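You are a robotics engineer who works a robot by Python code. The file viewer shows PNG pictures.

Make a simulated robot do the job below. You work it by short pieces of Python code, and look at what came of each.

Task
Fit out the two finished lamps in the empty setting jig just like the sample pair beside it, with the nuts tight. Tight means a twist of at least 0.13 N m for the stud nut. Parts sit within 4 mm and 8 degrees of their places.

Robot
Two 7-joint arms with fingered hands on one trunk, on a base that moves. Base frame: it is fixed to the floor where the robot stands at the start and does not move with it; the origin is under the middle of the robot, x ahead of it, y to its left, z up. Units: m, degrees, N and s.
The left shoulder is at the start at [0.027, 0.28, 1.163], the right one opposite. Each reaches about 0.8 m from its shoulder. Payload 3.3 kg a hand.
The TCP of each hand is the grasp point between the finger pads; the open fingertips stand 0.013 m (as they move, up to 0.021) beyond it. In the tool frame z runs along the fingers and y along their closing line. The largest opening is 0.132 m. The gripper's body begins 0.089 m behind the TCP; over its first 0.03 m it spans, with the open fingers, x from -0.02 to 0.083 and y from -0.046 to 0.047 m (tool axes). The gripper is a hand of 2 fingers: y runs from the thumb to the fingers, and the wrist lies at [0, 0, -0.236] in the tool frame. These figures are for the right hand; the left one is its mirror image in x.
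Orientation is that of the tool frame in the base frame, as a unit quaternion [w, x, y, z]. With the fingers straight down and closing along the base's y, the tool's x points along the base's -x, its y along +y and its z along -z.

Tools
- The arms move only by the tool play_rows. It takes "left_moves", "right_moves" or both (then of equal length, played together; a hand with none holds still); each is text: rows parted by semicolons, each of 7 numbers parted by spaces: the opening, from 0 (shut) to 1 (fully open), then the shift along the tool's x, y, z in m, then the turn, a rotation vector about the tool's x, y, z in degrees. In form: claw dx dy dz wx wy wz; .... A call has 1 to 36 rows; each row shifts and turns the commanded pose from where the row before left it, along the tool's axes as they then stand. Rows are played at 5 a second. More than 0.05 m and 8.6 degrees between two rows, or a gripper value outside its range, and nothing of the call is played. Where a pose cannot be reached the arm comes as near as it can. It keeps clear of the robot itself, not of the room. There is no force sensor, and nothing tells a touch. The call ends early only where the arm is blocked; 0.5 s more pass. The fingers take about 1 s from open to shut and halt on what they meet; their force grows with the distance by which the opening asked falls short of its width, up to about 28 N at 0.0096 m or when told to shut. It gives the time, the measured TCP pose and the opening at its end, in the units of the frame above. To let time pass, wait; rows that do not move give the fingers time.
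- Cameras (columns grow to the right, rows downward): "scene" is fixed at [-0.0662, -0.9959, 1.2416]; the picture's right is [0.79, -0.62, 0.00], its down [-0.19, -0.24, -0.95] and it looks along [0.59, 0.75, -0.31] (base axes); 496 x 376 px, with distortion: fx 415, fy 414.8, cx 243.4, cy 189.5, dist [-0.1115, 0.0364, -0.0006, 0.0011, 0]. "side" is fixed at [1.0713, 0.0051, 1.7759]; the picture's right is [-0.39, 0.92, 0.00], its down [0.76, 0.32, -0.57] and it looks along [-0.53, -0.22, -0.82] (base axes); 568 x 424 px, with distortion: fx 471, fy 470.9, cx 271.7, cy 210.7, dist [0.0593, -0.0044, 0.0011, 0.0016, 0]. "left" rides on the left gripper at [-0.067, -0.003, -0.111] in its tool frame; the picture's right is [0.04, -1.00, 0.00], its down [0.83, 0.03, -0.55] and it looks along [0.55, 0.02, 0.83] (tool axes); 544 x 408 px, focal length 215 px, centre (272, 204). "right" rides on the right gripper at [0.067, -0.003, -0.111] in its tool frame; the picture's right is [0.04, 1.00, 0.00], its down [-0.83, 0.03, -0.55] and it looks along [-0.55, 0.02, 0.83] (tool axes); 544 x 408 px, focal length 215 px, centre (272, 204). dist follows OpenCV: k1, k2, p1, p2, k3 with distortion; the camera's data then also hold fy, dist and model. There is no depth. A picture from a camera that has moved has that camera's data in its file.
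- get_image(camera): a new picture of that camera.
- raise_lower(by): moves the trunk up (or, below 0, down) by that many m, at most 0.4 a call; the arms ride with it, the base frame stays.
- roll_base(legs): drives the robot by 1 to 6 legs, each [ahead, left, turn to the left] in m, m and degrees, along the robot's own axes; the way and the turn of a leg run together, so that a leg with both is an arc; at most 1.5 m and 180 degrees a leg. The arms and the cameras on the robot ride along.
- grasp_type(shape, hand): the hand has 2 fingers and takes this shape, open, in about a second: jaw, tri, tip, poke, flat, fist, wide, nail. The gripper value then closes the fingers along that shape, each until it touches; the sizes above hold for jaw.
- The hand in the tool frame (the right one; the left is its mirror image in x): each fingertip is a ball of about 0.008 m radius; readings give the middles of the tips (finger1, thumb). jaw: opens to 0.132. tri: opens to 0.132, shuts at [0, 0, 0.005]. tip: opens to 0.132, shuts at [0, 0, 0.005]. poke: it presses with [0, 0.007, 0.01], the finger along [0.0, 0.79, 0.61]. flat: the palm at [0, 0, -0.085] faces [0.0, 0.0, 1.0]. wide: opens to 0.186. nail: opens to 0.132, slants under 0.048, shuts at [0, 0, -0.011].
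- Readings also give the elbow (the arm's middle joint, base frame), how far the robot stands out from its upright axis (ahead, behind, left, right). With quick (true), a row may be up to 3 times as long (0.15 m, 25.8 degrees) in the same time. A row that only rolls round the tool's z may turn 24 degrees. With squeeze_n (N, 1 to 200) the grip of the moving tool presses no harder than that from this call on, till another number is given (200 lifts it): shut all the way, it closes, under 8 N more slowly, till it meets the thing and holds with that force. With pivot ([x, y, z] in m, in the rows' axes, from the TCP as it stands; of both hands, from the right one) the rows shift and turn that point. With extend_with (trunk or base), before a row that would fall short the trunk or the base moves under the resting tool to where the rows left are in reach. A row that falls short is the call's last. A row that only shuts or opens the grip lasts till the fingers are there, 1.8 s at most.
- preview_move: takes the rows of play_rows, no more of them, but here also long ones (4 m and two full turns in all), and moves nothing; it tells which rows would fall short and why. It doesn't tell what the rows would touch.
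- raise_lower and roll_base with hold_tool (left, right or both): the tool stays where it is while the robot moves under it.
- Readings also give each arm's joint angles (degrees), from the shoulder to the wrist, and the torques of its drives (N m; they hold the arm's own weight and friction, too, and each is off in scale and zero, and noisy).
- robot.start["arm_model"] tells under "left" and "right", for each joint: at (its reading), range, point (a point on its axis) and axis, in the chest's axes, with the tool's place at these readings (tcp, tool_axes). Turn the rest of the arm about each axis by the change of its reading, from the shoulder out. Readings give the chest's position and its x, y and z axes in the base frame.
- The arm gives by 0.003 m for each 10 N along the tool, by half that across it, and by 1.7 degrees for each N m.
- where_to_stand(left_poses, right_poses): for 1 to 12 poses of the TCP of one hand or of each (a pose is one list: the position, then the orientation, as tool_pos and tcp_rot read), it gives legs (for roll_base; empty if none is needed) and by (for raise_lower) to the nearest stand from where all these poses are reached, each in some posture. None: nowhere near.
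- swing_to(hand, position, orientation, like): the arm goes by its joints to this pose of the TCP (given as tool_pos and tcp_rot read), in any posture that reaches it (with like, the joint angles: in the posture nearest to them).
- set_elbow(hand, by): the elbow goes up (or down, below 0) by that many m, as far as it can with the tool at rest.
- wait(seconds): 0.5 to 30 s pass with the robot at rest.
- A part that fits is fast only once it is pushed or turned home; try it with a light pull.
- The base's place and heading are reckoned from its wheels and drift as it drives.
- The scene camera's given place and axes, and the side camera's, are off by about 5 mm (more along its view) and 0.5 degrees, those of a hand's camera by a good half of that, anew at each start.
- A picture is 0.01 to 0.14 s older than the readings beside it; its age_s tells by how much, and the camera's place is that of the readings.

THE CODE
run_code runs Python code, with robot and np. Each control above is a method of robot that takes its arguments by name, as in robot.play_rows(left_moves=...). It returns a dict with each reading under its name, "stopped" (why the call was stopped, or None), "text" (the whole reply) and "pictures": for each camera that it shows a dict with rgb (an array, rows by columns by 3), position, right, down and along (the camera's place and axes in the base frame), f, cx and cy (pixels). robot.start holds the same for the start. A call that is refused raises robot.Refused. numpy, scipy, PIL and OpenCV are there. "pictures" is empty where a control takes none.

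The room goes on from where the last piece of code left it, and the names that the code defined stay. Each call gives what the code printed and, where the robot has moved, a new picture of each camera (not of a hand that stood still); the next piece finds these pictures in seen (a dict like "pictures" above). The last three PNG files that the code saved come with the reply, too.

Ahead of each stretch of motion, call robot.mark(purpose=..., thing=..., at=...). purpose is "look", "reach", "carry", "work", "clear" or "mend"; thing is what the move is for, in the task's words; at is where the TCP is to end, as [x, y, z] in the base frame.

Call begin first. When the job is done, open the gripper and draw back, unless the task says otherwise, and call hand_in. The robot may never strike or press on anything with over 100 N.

Request:
begin()

```text
The code runs in /workdir/runs/start0.
time_s: 0.0
left_tool_pos: [0.2837, -0.0126, 1.1329]
left_tcp_rot: [0.0, 0.0, 1.0, 0.0]
left_width: 0.1318
left_shape: jaw
left_fingertips: [[-0.0004, 0.0743, 0.0047], [0.0008, -0.0749, 0.0045]]
left_joint angles: [149.8, -14.2, -98.6, 74.4, -83.4, 60.0, -92.2]
left_joint torques: [7.88, 6.97, 2.2, -3.97, -0.01, -0.03, 0.04]
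left_elbow: [0.178, 0.1803, 1.3933]
right_tool_pos: [0.2872, -0.3301, 1.1503]
right_tcp_rot: [0.002, 0.0, 1.0, 0.002]
right_width: 0.132
right_shape: jaw
right_fingertips: [[-0.0001, 0.074, 0.0051], [0.0009, -0.074, 0.0051]]
right_joint angles: [-6.7, 146.6, 42.4, 110.5, -83.7, 59.4, 51.5]
right_joint torques: [6.25, 3.98, 2.59, -3.59, 0.06, 0.04, 0.01]
right_elbow: [0.0841, -0.4236, 1.4091]
trunk travel left (down, up): [-0.444, 0.317]
robot x, y, heading: [0.0002, 0.0032, -0.0]
stands out: [0.375, 0.28, 0.341, 0.5]
chest position: [0.0103, -0.0026, 1.1616]
chest axes: [[0.9993, 0.0001, -0.0377], [0.0, 1.0, 0.0017], [0.0377, -0.0017, 0.9993]]
at 0 s; pictures: scene, right, left, side
```

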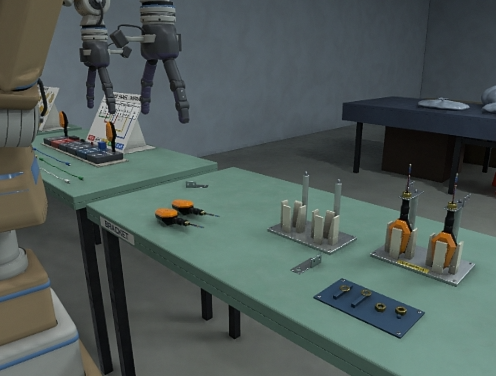

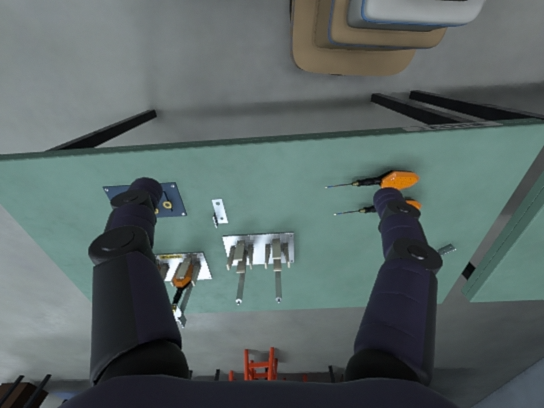

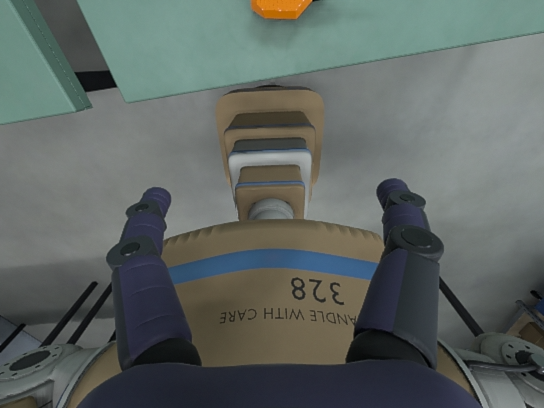

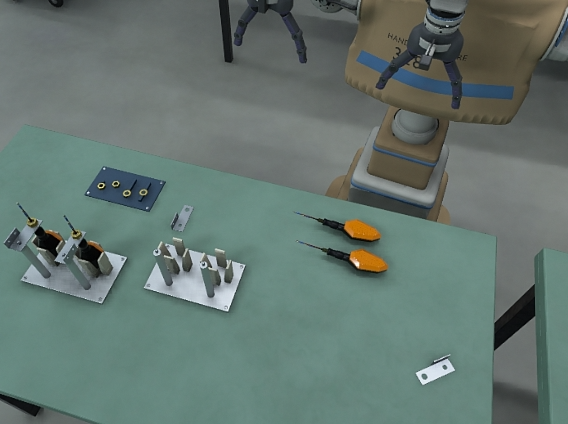

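```python
from PIL import Image
import cv2, json
P0 = robot.start["pictures"]
print(robot.start.keys())
for k,v in P0.items():
    print(k, {a:(b if a!='rgb' else b.shape) for a,b in v.items()})
def crop(pic, x0,y0,x1,y1, s, name):
    rgb = pic['rgb'] if isinstance(pic,dict) else pic
    im = Image.fromarray(np.asarray(rgb).astype(np.uint8)).crop((x0,y0,x1,y1)).resize((int((x1-x0)*s),int((y1-y0)*s)), Image.BICUBIC)
    im.save(name)
    return im
crop(P0['scene'],250,140,496,350,5,'a.png')
crop(P0['side'],0,150,260,330,5,'b.png')
crop(P0['right'],90,150,470,340,3.5,'c.png')
print(robot.start['arm_model'])
```

```text
dict_keys(['stopped', 'text', 'time_s', 'left_tool_pos', 'left_tcp_rot', 'left_width', 'left_shape', 'left_fingertips', 'left_joint angles', 'left_joint torques', 'left_elbow', 'right_tool_pos', 'right_tcp_rot', 'right_width', 'right_shape', 'right_fingertips', 'right_joint angles', 'right_joint torques', 'right_elbow', 'trunk travel left (down, up)', 'robot x, y, heading', 'stands out', 'chest position', 'chest axes', 'pictures', 'arm_model'])
scene {'position': array([-0.0662, -0.9959,  1.2416]), 'right': array([ 0.7851, -0.6194,  0.    ]), 'down': array([-0.1906, -0.2416, -0.9515]), 'along': array([ 0.5894,  0.747 , -0.3077]), 'f': 415.0, 'cx': 243.4, 'cy': 189.5, 'fy': 414.8, 'dist': array([-0.1115,  0.0364, -0.0006,  0.0011,  0.    ]), 'model': 'radial', 'age_s': 0.033, 'rgb': (376, 496, 3)}
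right {'position': array([ 0.2204, -0.334 ,  1.2597]), 'right': array([-0.0409,  0.9992,  0.0034]), 'down': array([0.8308, 0.032 , 0.5557]), 'along': array([ 0.5552,  0.0256, -0.8314]), 'f': 214.7, 'cx': 272.0, 'cy': 204.0, 'age_s': 0.039, 'rgb': (408, 544, 3)}
left {'position': array([ 0.35  , -0.0165,  1.2441]), 'right': array([-4.150e-02, -9.992e-01,  7.000e-04]), 'down': array([-0.8319,  0.035 ,  0.5538]), 'along': array([-0.5534,  0.0224, -0.8326]), 'f': 214.7, 'cx': 272.0, 'cy': 204.0, 'age_s': 0.043, 'rgb': (408, 544, 3)}
side {'position': array([1.0713, 0.0051, 1.7759]), 'right': array([-0.3898,  0.9209,  0.    ]), 'down': array([ 0.7555,  0.3198, -0.5717]), 'along': array([-0.5265, -0.2229, -0.8204]), 'f': 471.0, 'cx': 271.7, 'cy': 210.7, 'fy': 470.9, 'dist': array([ 0.0593, -0.0044,  0.0011,  0.0016,  0.    ]), 'model': 'radial', 'age_s': 0.013, 'rgb': (424, 568, 3)}
{'left': {'at': [149.8, -14.25, -98.64, 74.4, -83.44, 59.98, -92.17], 'range': [[-66.0, 170.0], [-23.0, 147.0], [-147.0, 147.0], [2.0, 144.0], [-84.0, 84.0], [-115.0, 115.0], [-172.0, 172.0]], 'point': [[0.017, 0.2162, 0.0005], [0.017, 0.2822, 0.0004], [0.0594, 0.2608, 0.0737], [0.1585, 0.1838, 0.2368], [0.1991, -0.0114, 0.2523], [0.2617, -0.0093, 0.2193], [0.2639, -0.0095, 0.1644]], 'axis': [[-0.0001, -1.0, 0.0017], [-0.8656, 0.0009, 0.5008], [-0.4853, 0.2447, -0.8394], [0.8743, 0.1448, -0.4633], [-0.4653, -0.0222, -0.8849], [-0.0376, 0.9993, -0.0053], [-0.0396, 0.0038, 0.9992]], 'slides': [False, False, False, False, False, False, False], 'tcp': [0.2711, -0.0102, -0.0168], 'tool_axes': [[-0.9992, 0.0, -0.0396], [0.0002, 1.0, -0.0038], [0.0396, -0.0038, -0.9992]]}, 'right': {'at': [-6.72, 146.59, 42.37, 110.51, -83.72, 59.36, 51.55], 'range': [[-66.0, 170.0], [-23.0, 147.0], [-147.0, 147.0], [2.0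, 144.0], [-84.0, 84.0], [-115.0, 115.0], [-172.0, 172.0]], 'point': [[0.017, -0.2122, 0.0012], [0.0169, -0.2782, 0.0013], [0.0253, -0.3262, 0.0739], [0.0667, -0.4222, 0.2511], [0.2144, -0.2887, 0.2708], [0.2636, -0.3266, 0.2368], [0.2659, -0.3265, 0.1819]], 'axis': [[-0.0001, -1.0, 0.0017], [-0.9934, 0.0003, 0.1145], [0.0955, -0.5492, 0.8302], [-0.6229, 0.6176, 0.4802], [0.3615, -0.3171, 0.8768], [0.6215, 0.783, 0.0269], [0.0431, 0.0001, -0.9991]], 'slides': [False, False, False, False, False, False, False], 'tcp': [0.2737, -0.3265, 0.0007], 'tool_axes': [[-0.9991, 0.0003, -0.0431], [0.0003, 1.0, 0.0001], [0.0431, 0.0001, -0.9991]]}}
at 0 s; pictures: a.png, b.png, c.png
```

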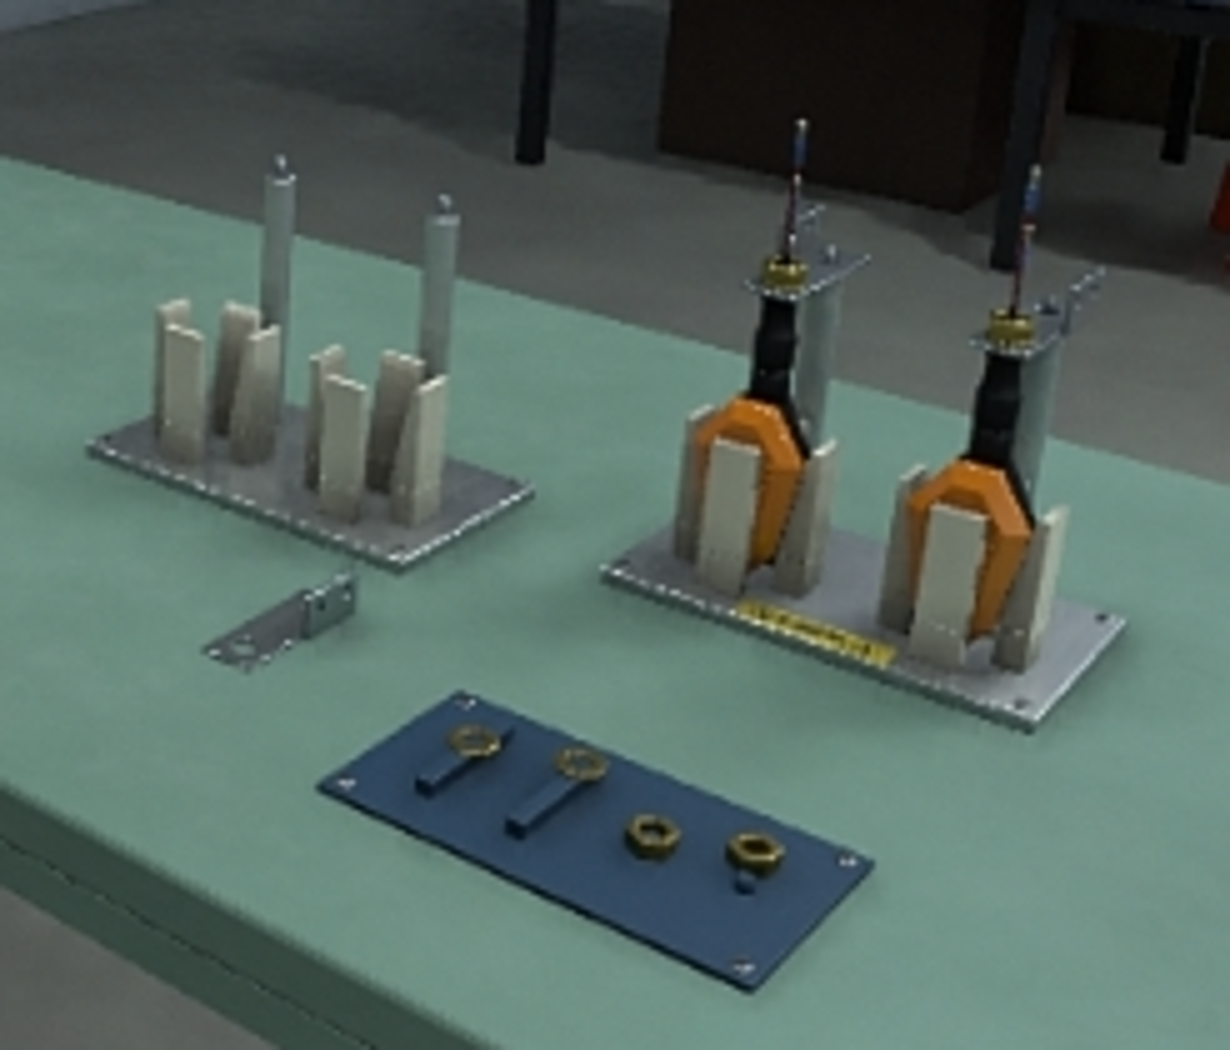

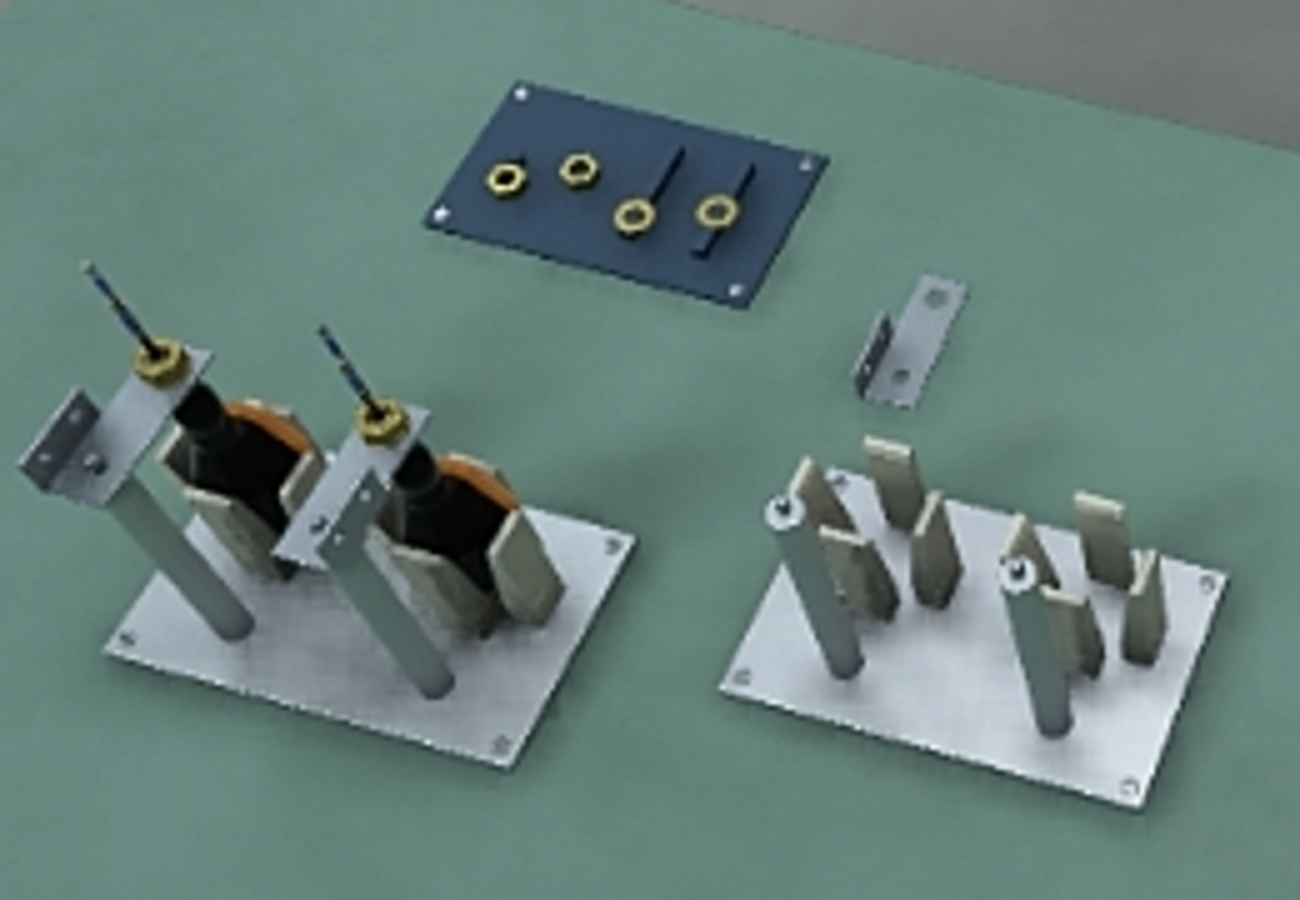

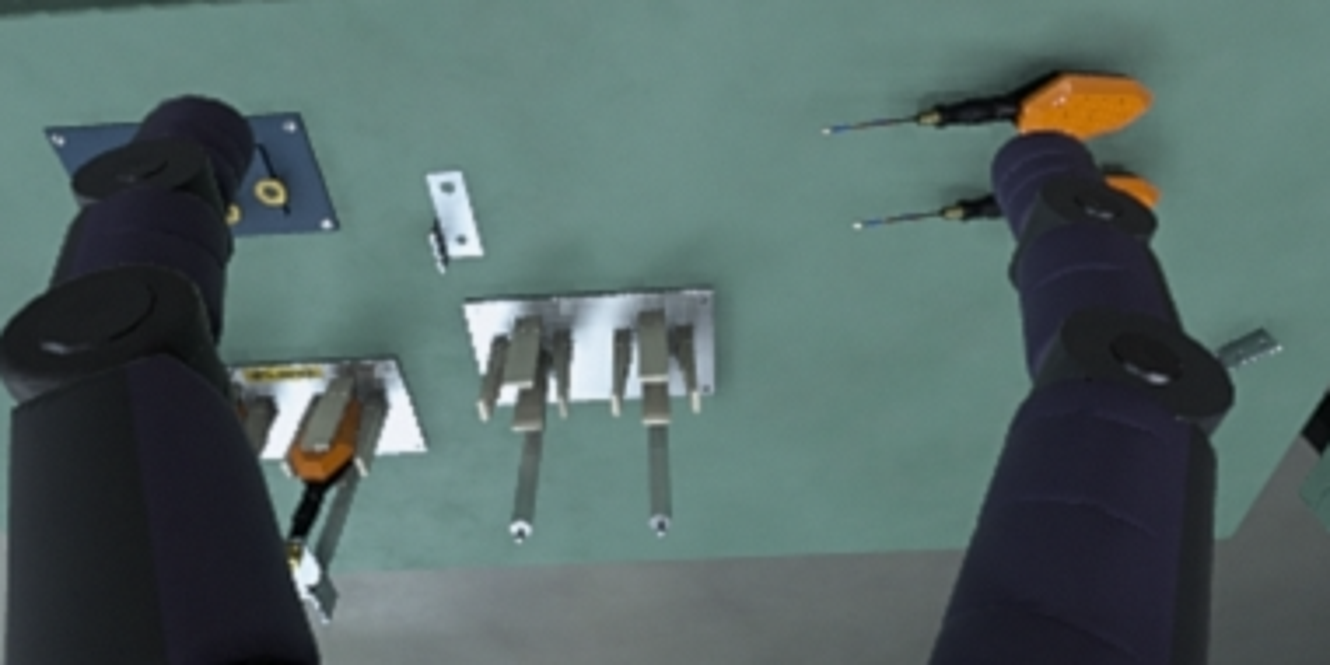

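```python
import time
def grab(cam, n=1):
    ims=[]
    for i in range(n):
        r=robot.get_image(camera=cam)
        p=r['pictures'][cam]
        ims.append(p['rgb'].astype(np.float32))
    p=dict(p); p['rgb']=np.mean(ims,0)
    p['std']=np.std(ims,0).mean()
    return p
S0=grab('scene',6); D0=grab('side',6); R0=grab('right',4); L0=grab('left',2)
print(S0['std'],D0['std'],R0['std'])
def crop(pic, x0,y0,x1,y1, s, name, gamma=1.0, grid=0):
    rgb = pic['rgb'] if isinstance(pic,dict) else pic
    a=np.asarray(rgb,dtype=np.float32)[y0:y1,x0:x1]
    a=cv2.resize(a,None,fx=s,fy=s,interpolation=cv2.INTER_CUBIC)
    a=255*(np.clip(a,0,255)/255)**gamma
    a=np.ascontiguousarray(a.astype(np.uint8))
    if grid:
        for x in range((x0//grid+1)*grid,x1,grid):
            X=int((x-x0+0.5)*s); cv2.line(a,(X,0),(X,8),(255,255,0),1); cv2.putText(a,str(x),(X-12,20),0,0.4,(255,255,0),1)
        for y in range((y0//grid+1)*grid,y1,grid):
            Y=int((y-y0+0.5)*s); cv2.line(a,(0,Y),(8,Y),(255,255,0),1); cv2.putText(a,str(y),(10,Y+4),0,0.4,(255,255,0),1)
    if name: Image.fromarray(a).save(name)
    return a
crop(S0,365,155,485,290,9,'a.png',0.7,10)
crop(D0,0,195,135,310,9,'b.png',0.7,10)
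crop(D0,285,200,475,395,6,'c.png',0.7,10)
```

```text
0.6628078 0.66335624 2.4935508
at 0 s; pictures: a.png, b.png, c.png
```

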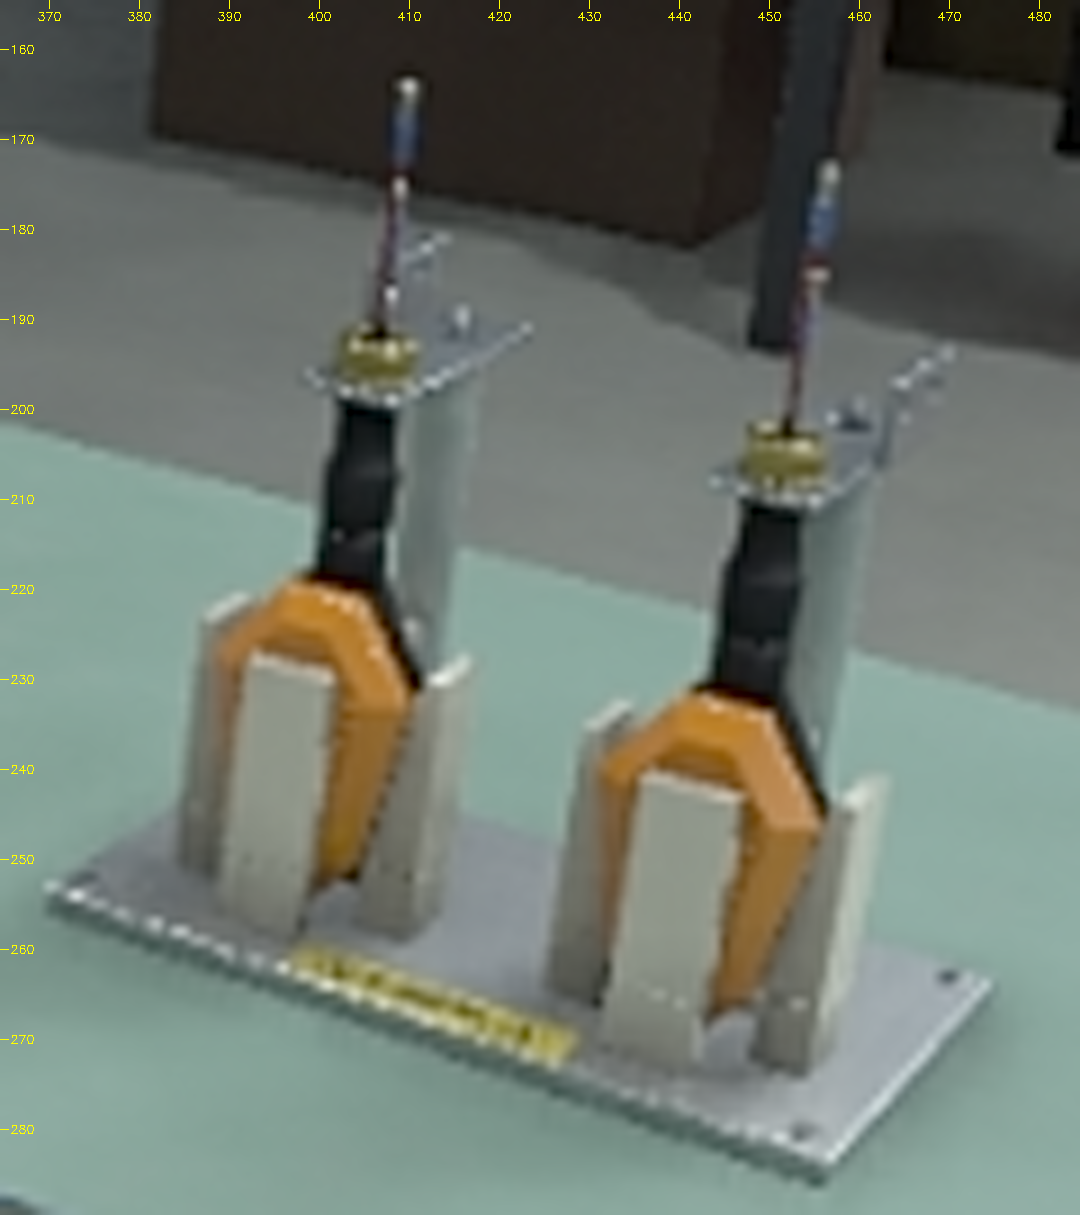

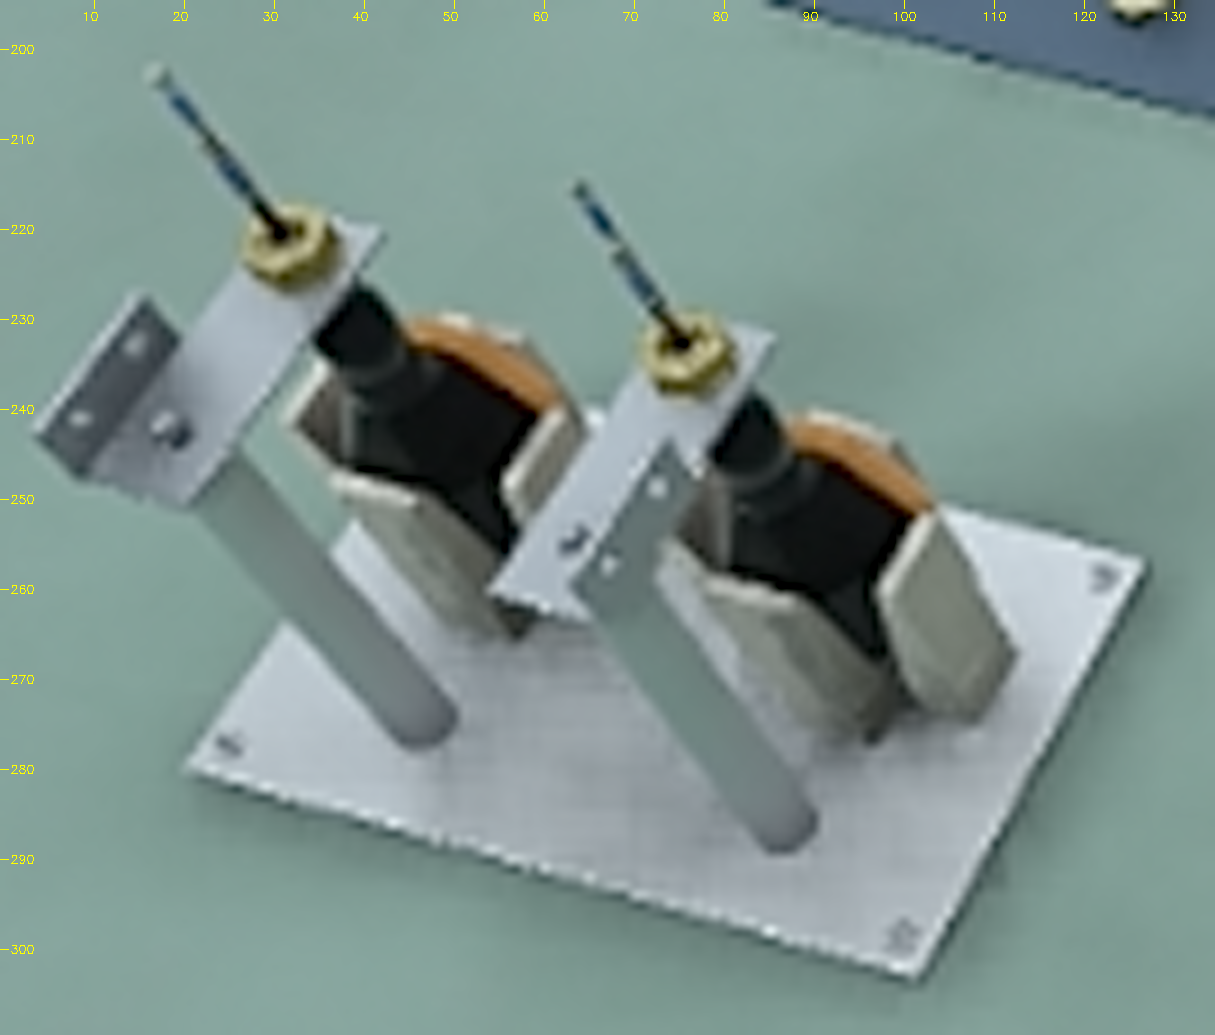

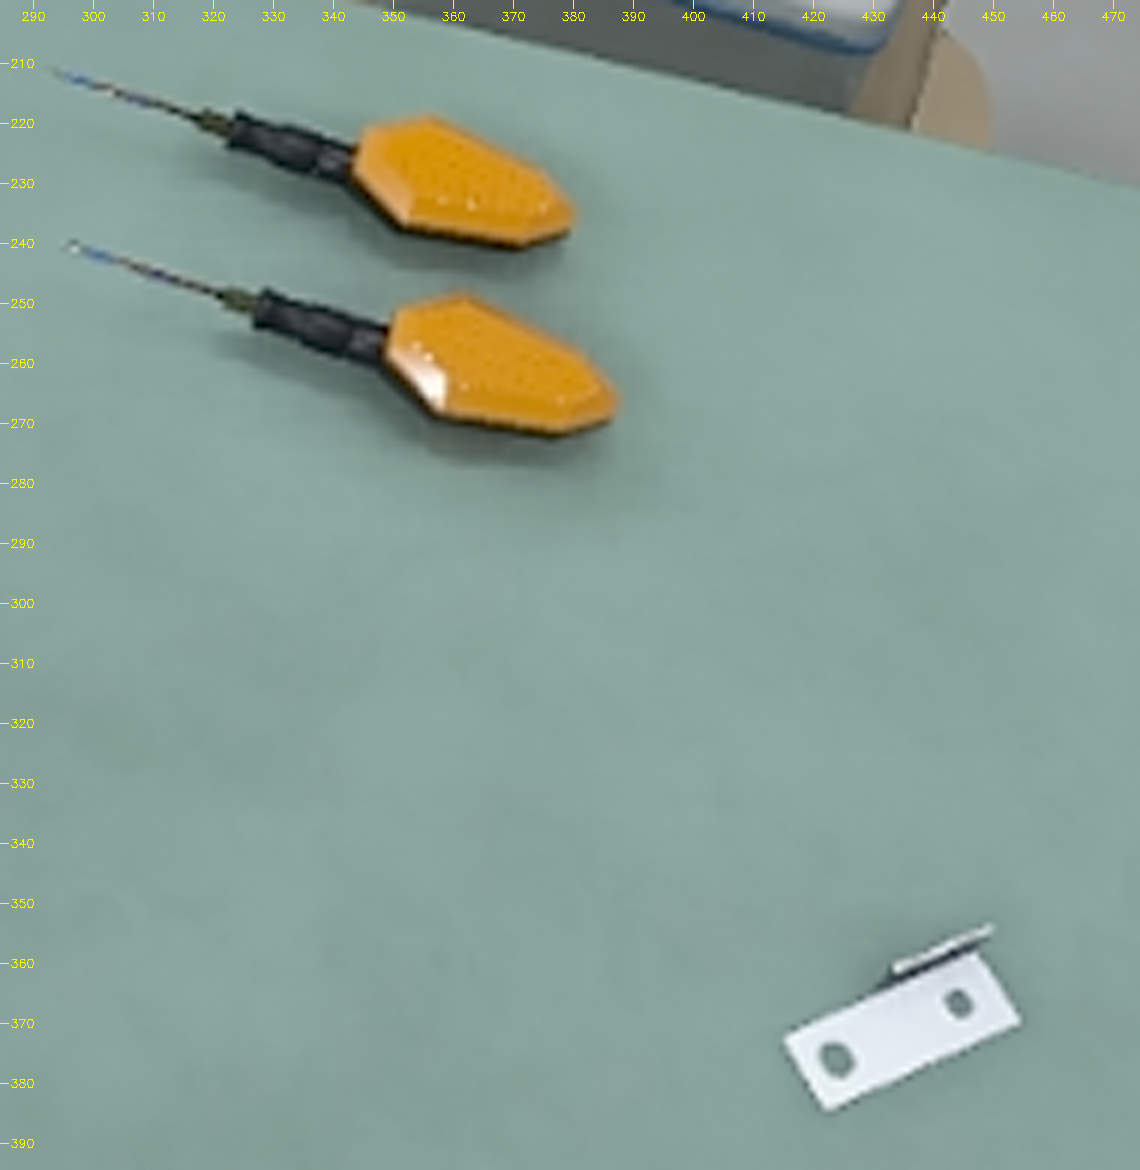

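```python
crop(S0,262,165,362,280,10,'a.png',0.7,10)
crop(D0,138,200,252,318,10,'b.png',0.8,10)
crop(R0,205,190,305,312,10,'c.png',0.8,10)
```

```text
at 0 s; pictures: a.png, b.png, c.png
```

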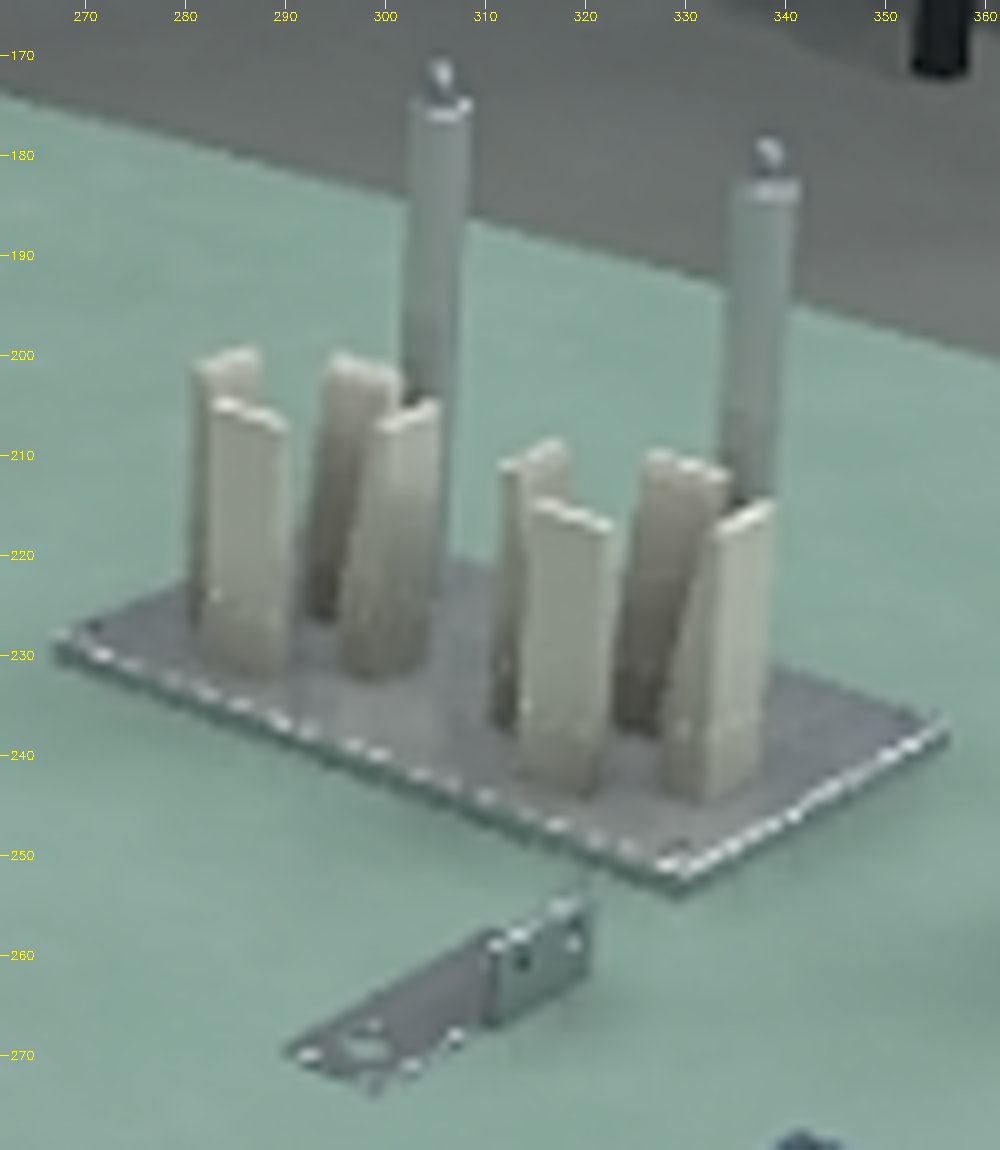

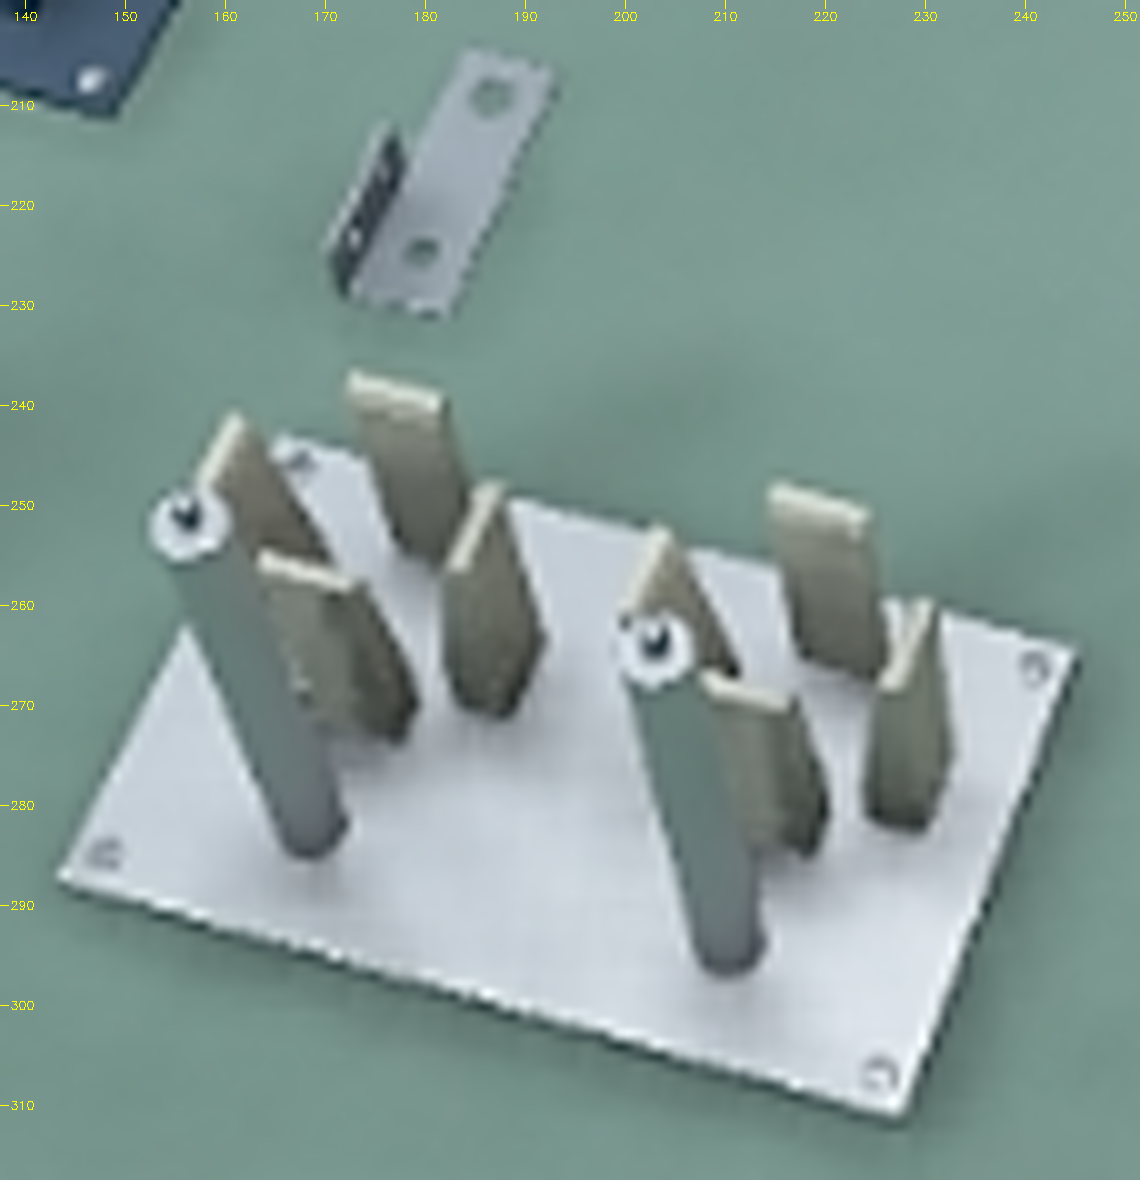

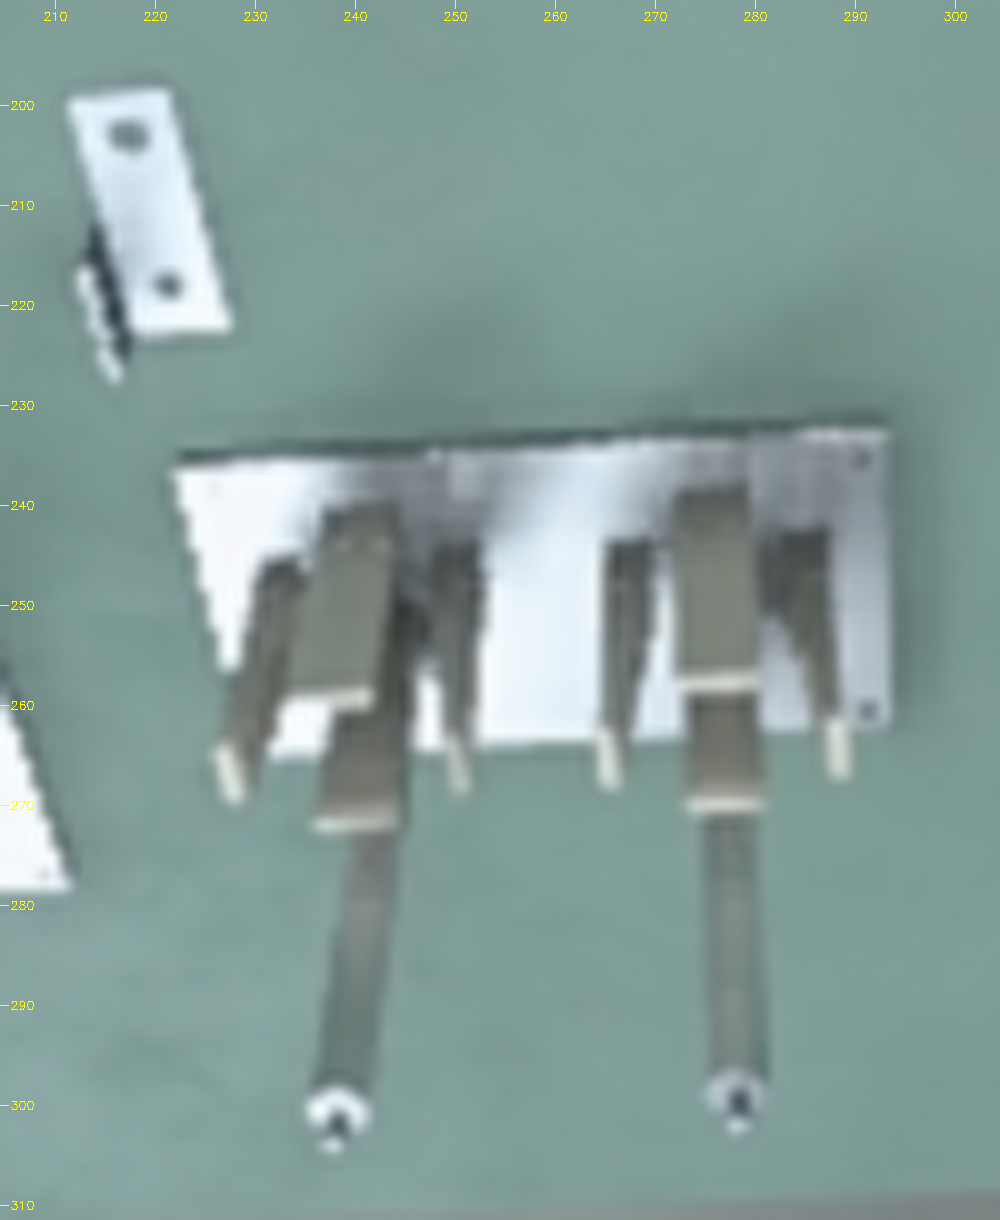

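```python
crop(S0,308,272,430,342,10,'a.png',0.7,10)
crop(D0,80,160,172,216,13,'b.png',0.8,10)
crop(S0,145,172,230,235,14,'c.png',0.8,10)
```

```text
at 0 s; pictures: a.png, b.png, c.png
```

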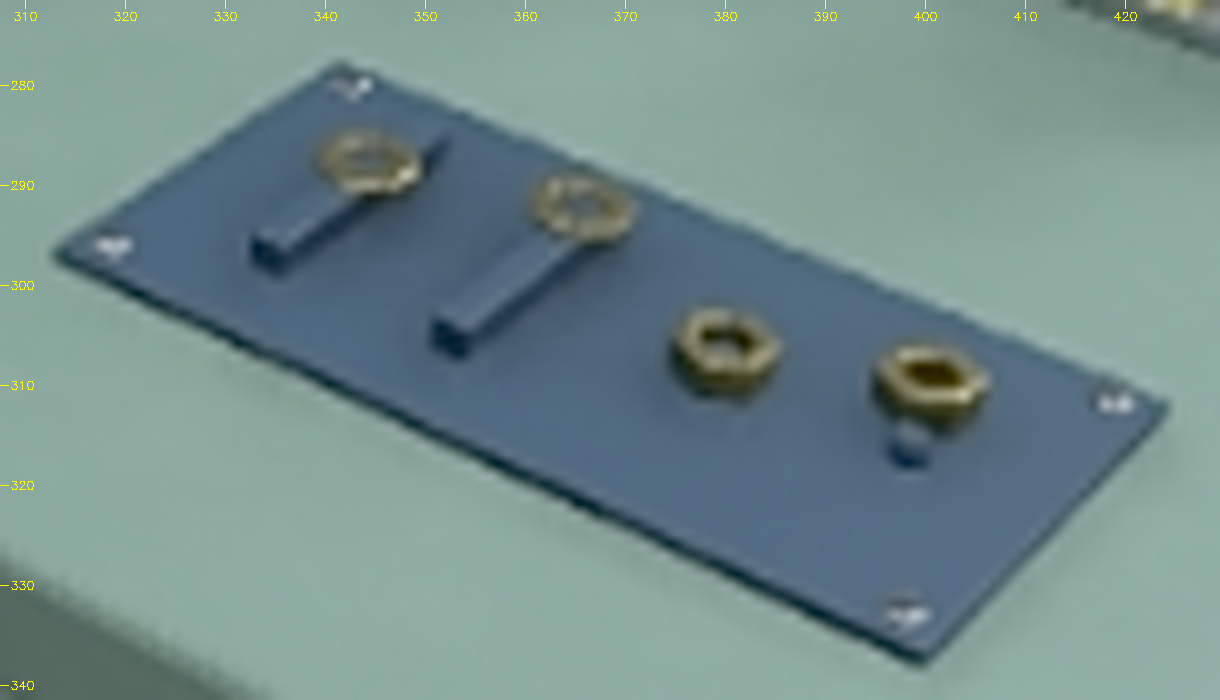

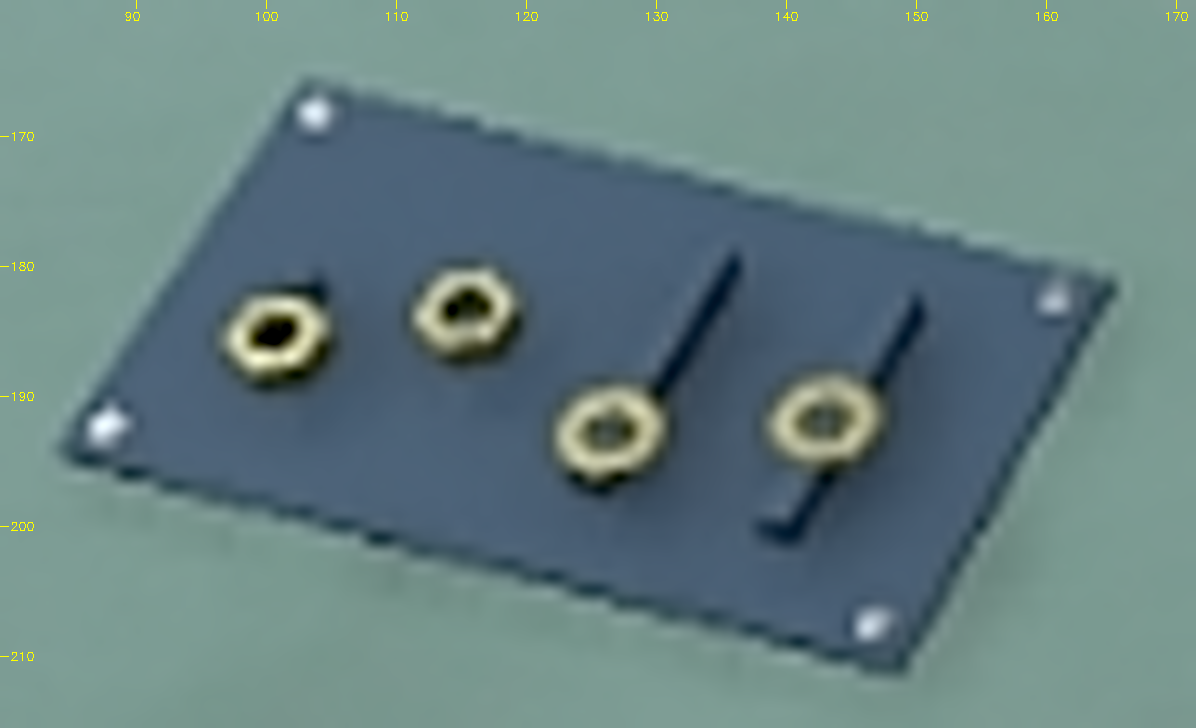

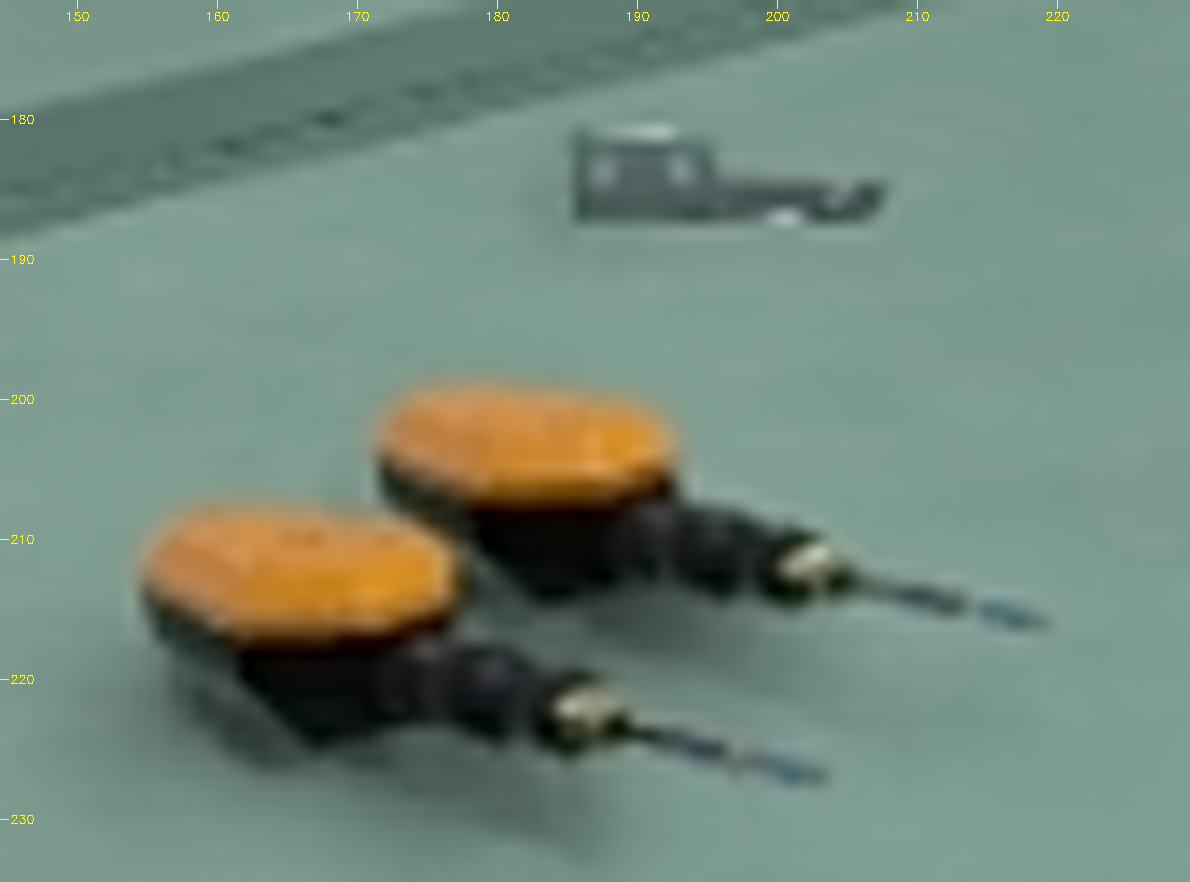

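```python
from scipy.spatial.transform import Rotation as Rot
from scipy.optimize import least_squares
np.set_printoptions(precision=4, suppress=True, linewidth=160)
def camR(p):
    M=np.array([p['right'],p['down'],p['along']],float).T
    U,_,V=np.linalg.svd(M); return U@V
def mkcam(p):
    return dict(pos=np.array(p['position'],float),R=camR(p),f=p['f'],fy=p.get('fy',p['f']),cx=p['cx'],cy=p['cy'],dist=np.array(p.get('dist',np.zeros(5)),float),rgb=p['rgb'])
def proj(c,X):
    X=np.atleast_2d(X); q=(X-c['pos'])@c['R']; x=q[:,0]/q[:,2]; y=q[:,1]/q[:,2]
    k1,k2,p1,p2,k3=c['dist']; r2=x*x+y*y; k=1+k1*r2+k2*r2**2+k3*r2**3
    xd=x*k+2*p1*x*y+p2*(r2+2*x*x); yd=y*k+p1*(r2+2*y*y)+2*p2*x*y
    return np.c_[c['f']*xd+c['cx'],c['fy']*yd+c['cy']]
def ray(c,uv):
    K=np.array([[c['f'],0,c['cx']],[0,c['fy'],c['cy']],[0,0,1.]])
    n=cv2.undistortPointsIter(np.array(uv,float).reshape(1,1,2),K,c['dist'],None,None,(3,50,1e-10)).ravel()
    d=c['R']@np.array([n[0],n[1],1]); return d/np.linalg.norm(d)
def onz(c,uv,z):
    d=ray(c,uv); return c['pos']+d*(z-c['pos'][2])/d[2]
def tri(lst):
    A=np.zeros((3,3)); b=np.zeros(3)
    for c,uv in lst:
        d=ray(c,uv); M=np.eye(3)-np.outer(d,d); A+=M; b+=M@c['pos']
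    X=np.linalg.solve(A,b)
    r=least_squares(lambda X:np.concatenate([proj(c,X)[0]-uv for c,uv in lst]),X)
    return r.x, r.fun
def px(org,X,Y): return np.array([org[0]+X/org[2],org[1]+Y/org[2]])
obs={}
def add(cam,org,**k):
    for n,v in k.items(): obs.setdefault(n,{})[cam]=px(org,*v)
add('S',(262,165,10),j_np=(52,640),j_nm=(685,875),j_fm=(950,728),pinL=(442,62),pinR=(770,138),postL=(442,104),postR=(767,185),bR_big=(367,1045),
    Lf=(250,413),Ll=(228,362),Lb=(367,365),Lr=(410,416),Rf=(573,514),Rl=(534,455),Rb=(685,466),Rr=(746,517))
add('D',(138,200,10),j_nm=(278,433),j_np=(1080,652),j_fm=(57,878),j_fp=(903,1115),postR=(190,524),postL=(655,648),pinR=(182,503),pinL=(650,630),bR_big=(491,96),bR_small=(421,251),
    Rf=(396,390),Rr=(220,450),Rb=(308,571),Rl=(476,526),Lf=(819,504),Lr=(645,567),Lb=(745,692),Ll=(910,645))
add('R0',(205,190,10),j_nm=(172,468),j_np=(890,430),j_fp=(890,725),postR=(338,1110),pinR=(333,1146),postL=(735,1095),pinL=(738,1127),bR_big=(128,135),bR_small=(168,286),
    Rf=(328,698),Rr=(230,773),Rb=(354,823),Rl=(458,765),Lf=(716,683),Lr=(608,760),Lb=(725,804),Ll=(838,748))
add('S',(308,272,10),t_fp=(350,85),t_np=(113,244),t_fm=(1115,400),t_nm=(908,612),W1=(368,163),W2=(582,208),N1=(727,340),N2=(932,373))
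add('D',(80,160,13),t_nm=(315,113),t_np=(1053,300),t_fm=(106,425),t_fp=(871,624),W1=(826,420),W2=(610,431),N1=(465,307),N2=(275,333))
add('R0',(90,150,3.5),t_nm=(57,140),t_np=(290,126),t_fp=(326,224),W1=(270,192),tipA=(824,131),tipB=(854,226))
add('S',(145,172,14),tipA=(826,777),tipB=(1045,623),bL_big=(838,195))
add('D',(285,200,6),tipA=(52,72),tipB=(68,244),bL_big=(836,1059))
add('S',(365,155,9),stipL=(408,82),stipR=(829,163),snutL=(377,342),snutR=(786,440),s_fm=(992,985),s_np=(45,888))
add('D',(0,195,9),stipR=(155,70),stipL=(578,185),snutR=(287,238),snutL=(685,345),s_fm=(186,766),s_np=(1150,565))
cams0={'S':mkcam(S0),'D':mkcam(D0),'R0':mkcam(R0)}
def adj(c,d):
    c=dict(c); c['pos']=c['pos']+c['R']@d[:3]; c['R']=c['R']@Rot.from_rotvec(d[3:6]).as_matrix(); return c
names=[n for n in obs if len(obs[n])>1]
X0=np.array([tri([(cams0[k],uv) for k,uv in obs[n].items()])[0] for n in names])
sig={'S':np.r_[.003,.003,.006,[np.radians(.35)]*3],'D':np.r_[.003,.003,.006,[np.radians(.35)]*3],'R0':np.r_[.002,.002,.003,[np.radians(.25)]*3]}
ks=list(cams0)
def res(v):
    cs={k:adj(cams0[k],v[6*i:6*i+6]) for i,k in enumerate(ks)}
    X=v[18:].reshape(-1,3); r=[]
    for n,x in zip(names,X):
        for k,uv in obs[n].items(): r+=list((proj(cs[k],x)[0]-uv)/0.4)
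    for i,k in enumerate(ks): r+=list(v[6*i:6*i+6]/sig[k])
    return np.array(r)
sol=least_squares(res,np.r_[np.zeros(18),X0.ravel()],loss='soft_l1',x_scale=0.003)
cams={k:adj(cams0[k],sol.x[6*i:6*i+6]) for i,k in enumerate(ks)}
print(sol.x[:18].reshape(3,6))
PT=dict(zip(names,sol.x[18:].reshape(-1,3)))
for n in names: print(n,PT[n],np.round(np.concatenate([proj(cams[k],PT[n])[0]-uv for k,uv in obs[n].items()]),1))
```

```text
[[ 0.0053 -0.0003 -0.0038  0.001   0.0065 -0.0011]
 [-0.0005 -0.      0.0056 -0.0005  0.0002  0.004 ]
 [ 0.0017 -0.0003 -0.0009  0.0005  0.0021  0.0003]]
j_np [ 0.6154 -0.253   0.8086] [-0.2 -0.1  0.   0.1 -0.3 -0. ]
j_nm [ 0.6355 -0.4522  0.8104] [ 0.   0.1  0.1 -0.   0.   0.1]
j_fm [ 0.7541 -0.4393  0.8095] [ 0.2 -0.   0.1 -0. ]
pinL [ 0.7126 -0.293   0.9572] [ 0.2  0.6  0.1 -0.1  0.1  0.3]
pinR [ 0.7231 -0.392   0.9578] [ 0.1  0.6 -0.1 -0.2  0.3  0.3]
postL [ 0.7121 -0.2937  0.948 ] [ 0.1 -0.1 -0.  -0.   0.1 -0.1]
postR [ 0.7226 -0.3926  0.9476] [ 0.1 -0.1  0.  -0.   0.1 -0.1]
bR_big [ 0.5272 -0.4552  0.8047] [ 0.   0.   0.1  0.  -0.1  0. ]
Lf [ 0.6382 -0.3012  0.8812] [ 0.  -0.1  0.   0.  -0.  -0.1]
Ll [ 0.6618 -0.2681  0.8808] [-0.1 -0.2 -0.1  0.1 -0.1 -0.2]
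Lb [ 0.6854 -0.2957  0.8814] [-0.1  0.2 -0.2 -0.   0.2  0.1]
Lr [ 0.6673 -0.3285  0.882 ] [-0.1 -0.2 -0.   0.1 -0.2 -0.2]
Rf [ 0.648  -0.4003  0.8813] [-0.1  0.1 -0.  -0.  -0.   0.1]
Rl [ 0.6716 -0.3672  0.8814] [ 0.1 -0.1  0.  -0.   0.  -0.1]
Rb [ 0.6953 -0.3952  0.8815] [ 0.1 -0.1 -0.   0.   0.1 -0.2]
Rr [ 0.6769 -0.4278  0.8821] [-0.5  0.1 -0.1  0.1 -0.2  0.1]
j_fp [ 0.7331 -0.2409  0.8109] [ 0.1  0.  -0.1  0. ]
bR_small [ 0.5749 -0.4489  0.8051] [-0. -0.  0. -0.]
t_fp [ 0.5622 -0.5483  0.8067] [ 0.2 -0.   0.3  0.  -0.1 -0. ]
t_np [ 0.4794 -0.5572  0.8064] [ 0.2  0.   0.2 -0.1  0.   0. ]
t_fm [ 0.5789 -0.7109  0.8075] [ 0. -0.  0. -0.]
t_nm [ 0.496  -0.7198  0.8068] [ 0.  -0.1 -0.1  0.   0.  -0.2]
W1 [ 0.5285 -0.5782  0.8154] [-0.  -0.  -0.2 -0.   0.1 -0.1]
W2 [ 0.5469 -0.6151  0.8154] [-0.1  0.  -0.1  0. ]
N1 [ 0.5312 -0.6587  0.8145] [-0.1  0.  -0.1  0. ]
N2 [ 0.5508 -0.6891  0.8144] [-0.  0. -0.  0.]
tipA [ 0.4526 -0.1996  0.8372] [-0.   0.2 -0.1  0.1  0.  -0.1]
tipB [ 0.526  -0.1648  0.8381] [ 0.2 -0.1  0.2  0.  -0.1 -0. ]
bL_big [0.7022 0.175  0.8056] [-0.2 -0.1 -0.1  0.1]
stipL [ 0.7526 -0.5584  1.0258] [ 0. -0.  0.  0.]
stipR [ 0.7622 -0.6582  1.0262] [ 0.1 -0.   0.1  0. ]
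snutL [ 0.7516 -0.5592  0.9603] [-0.1  0.  -0.1 -0. ]
snutR [ 0.7618 -0.6586  0.9604] [-0.1  0.  -0.1 -0. ]
s_fm [ 0.8411 -0.7005  0.8104] [ 0.1 -0.   0.1  0. ]
s_np [ 0.7031 -0.5139  0.81  ] [-0.1  0.  -0.1  0. ]
at 0 s; pictures: none, as the robot has not moved
```

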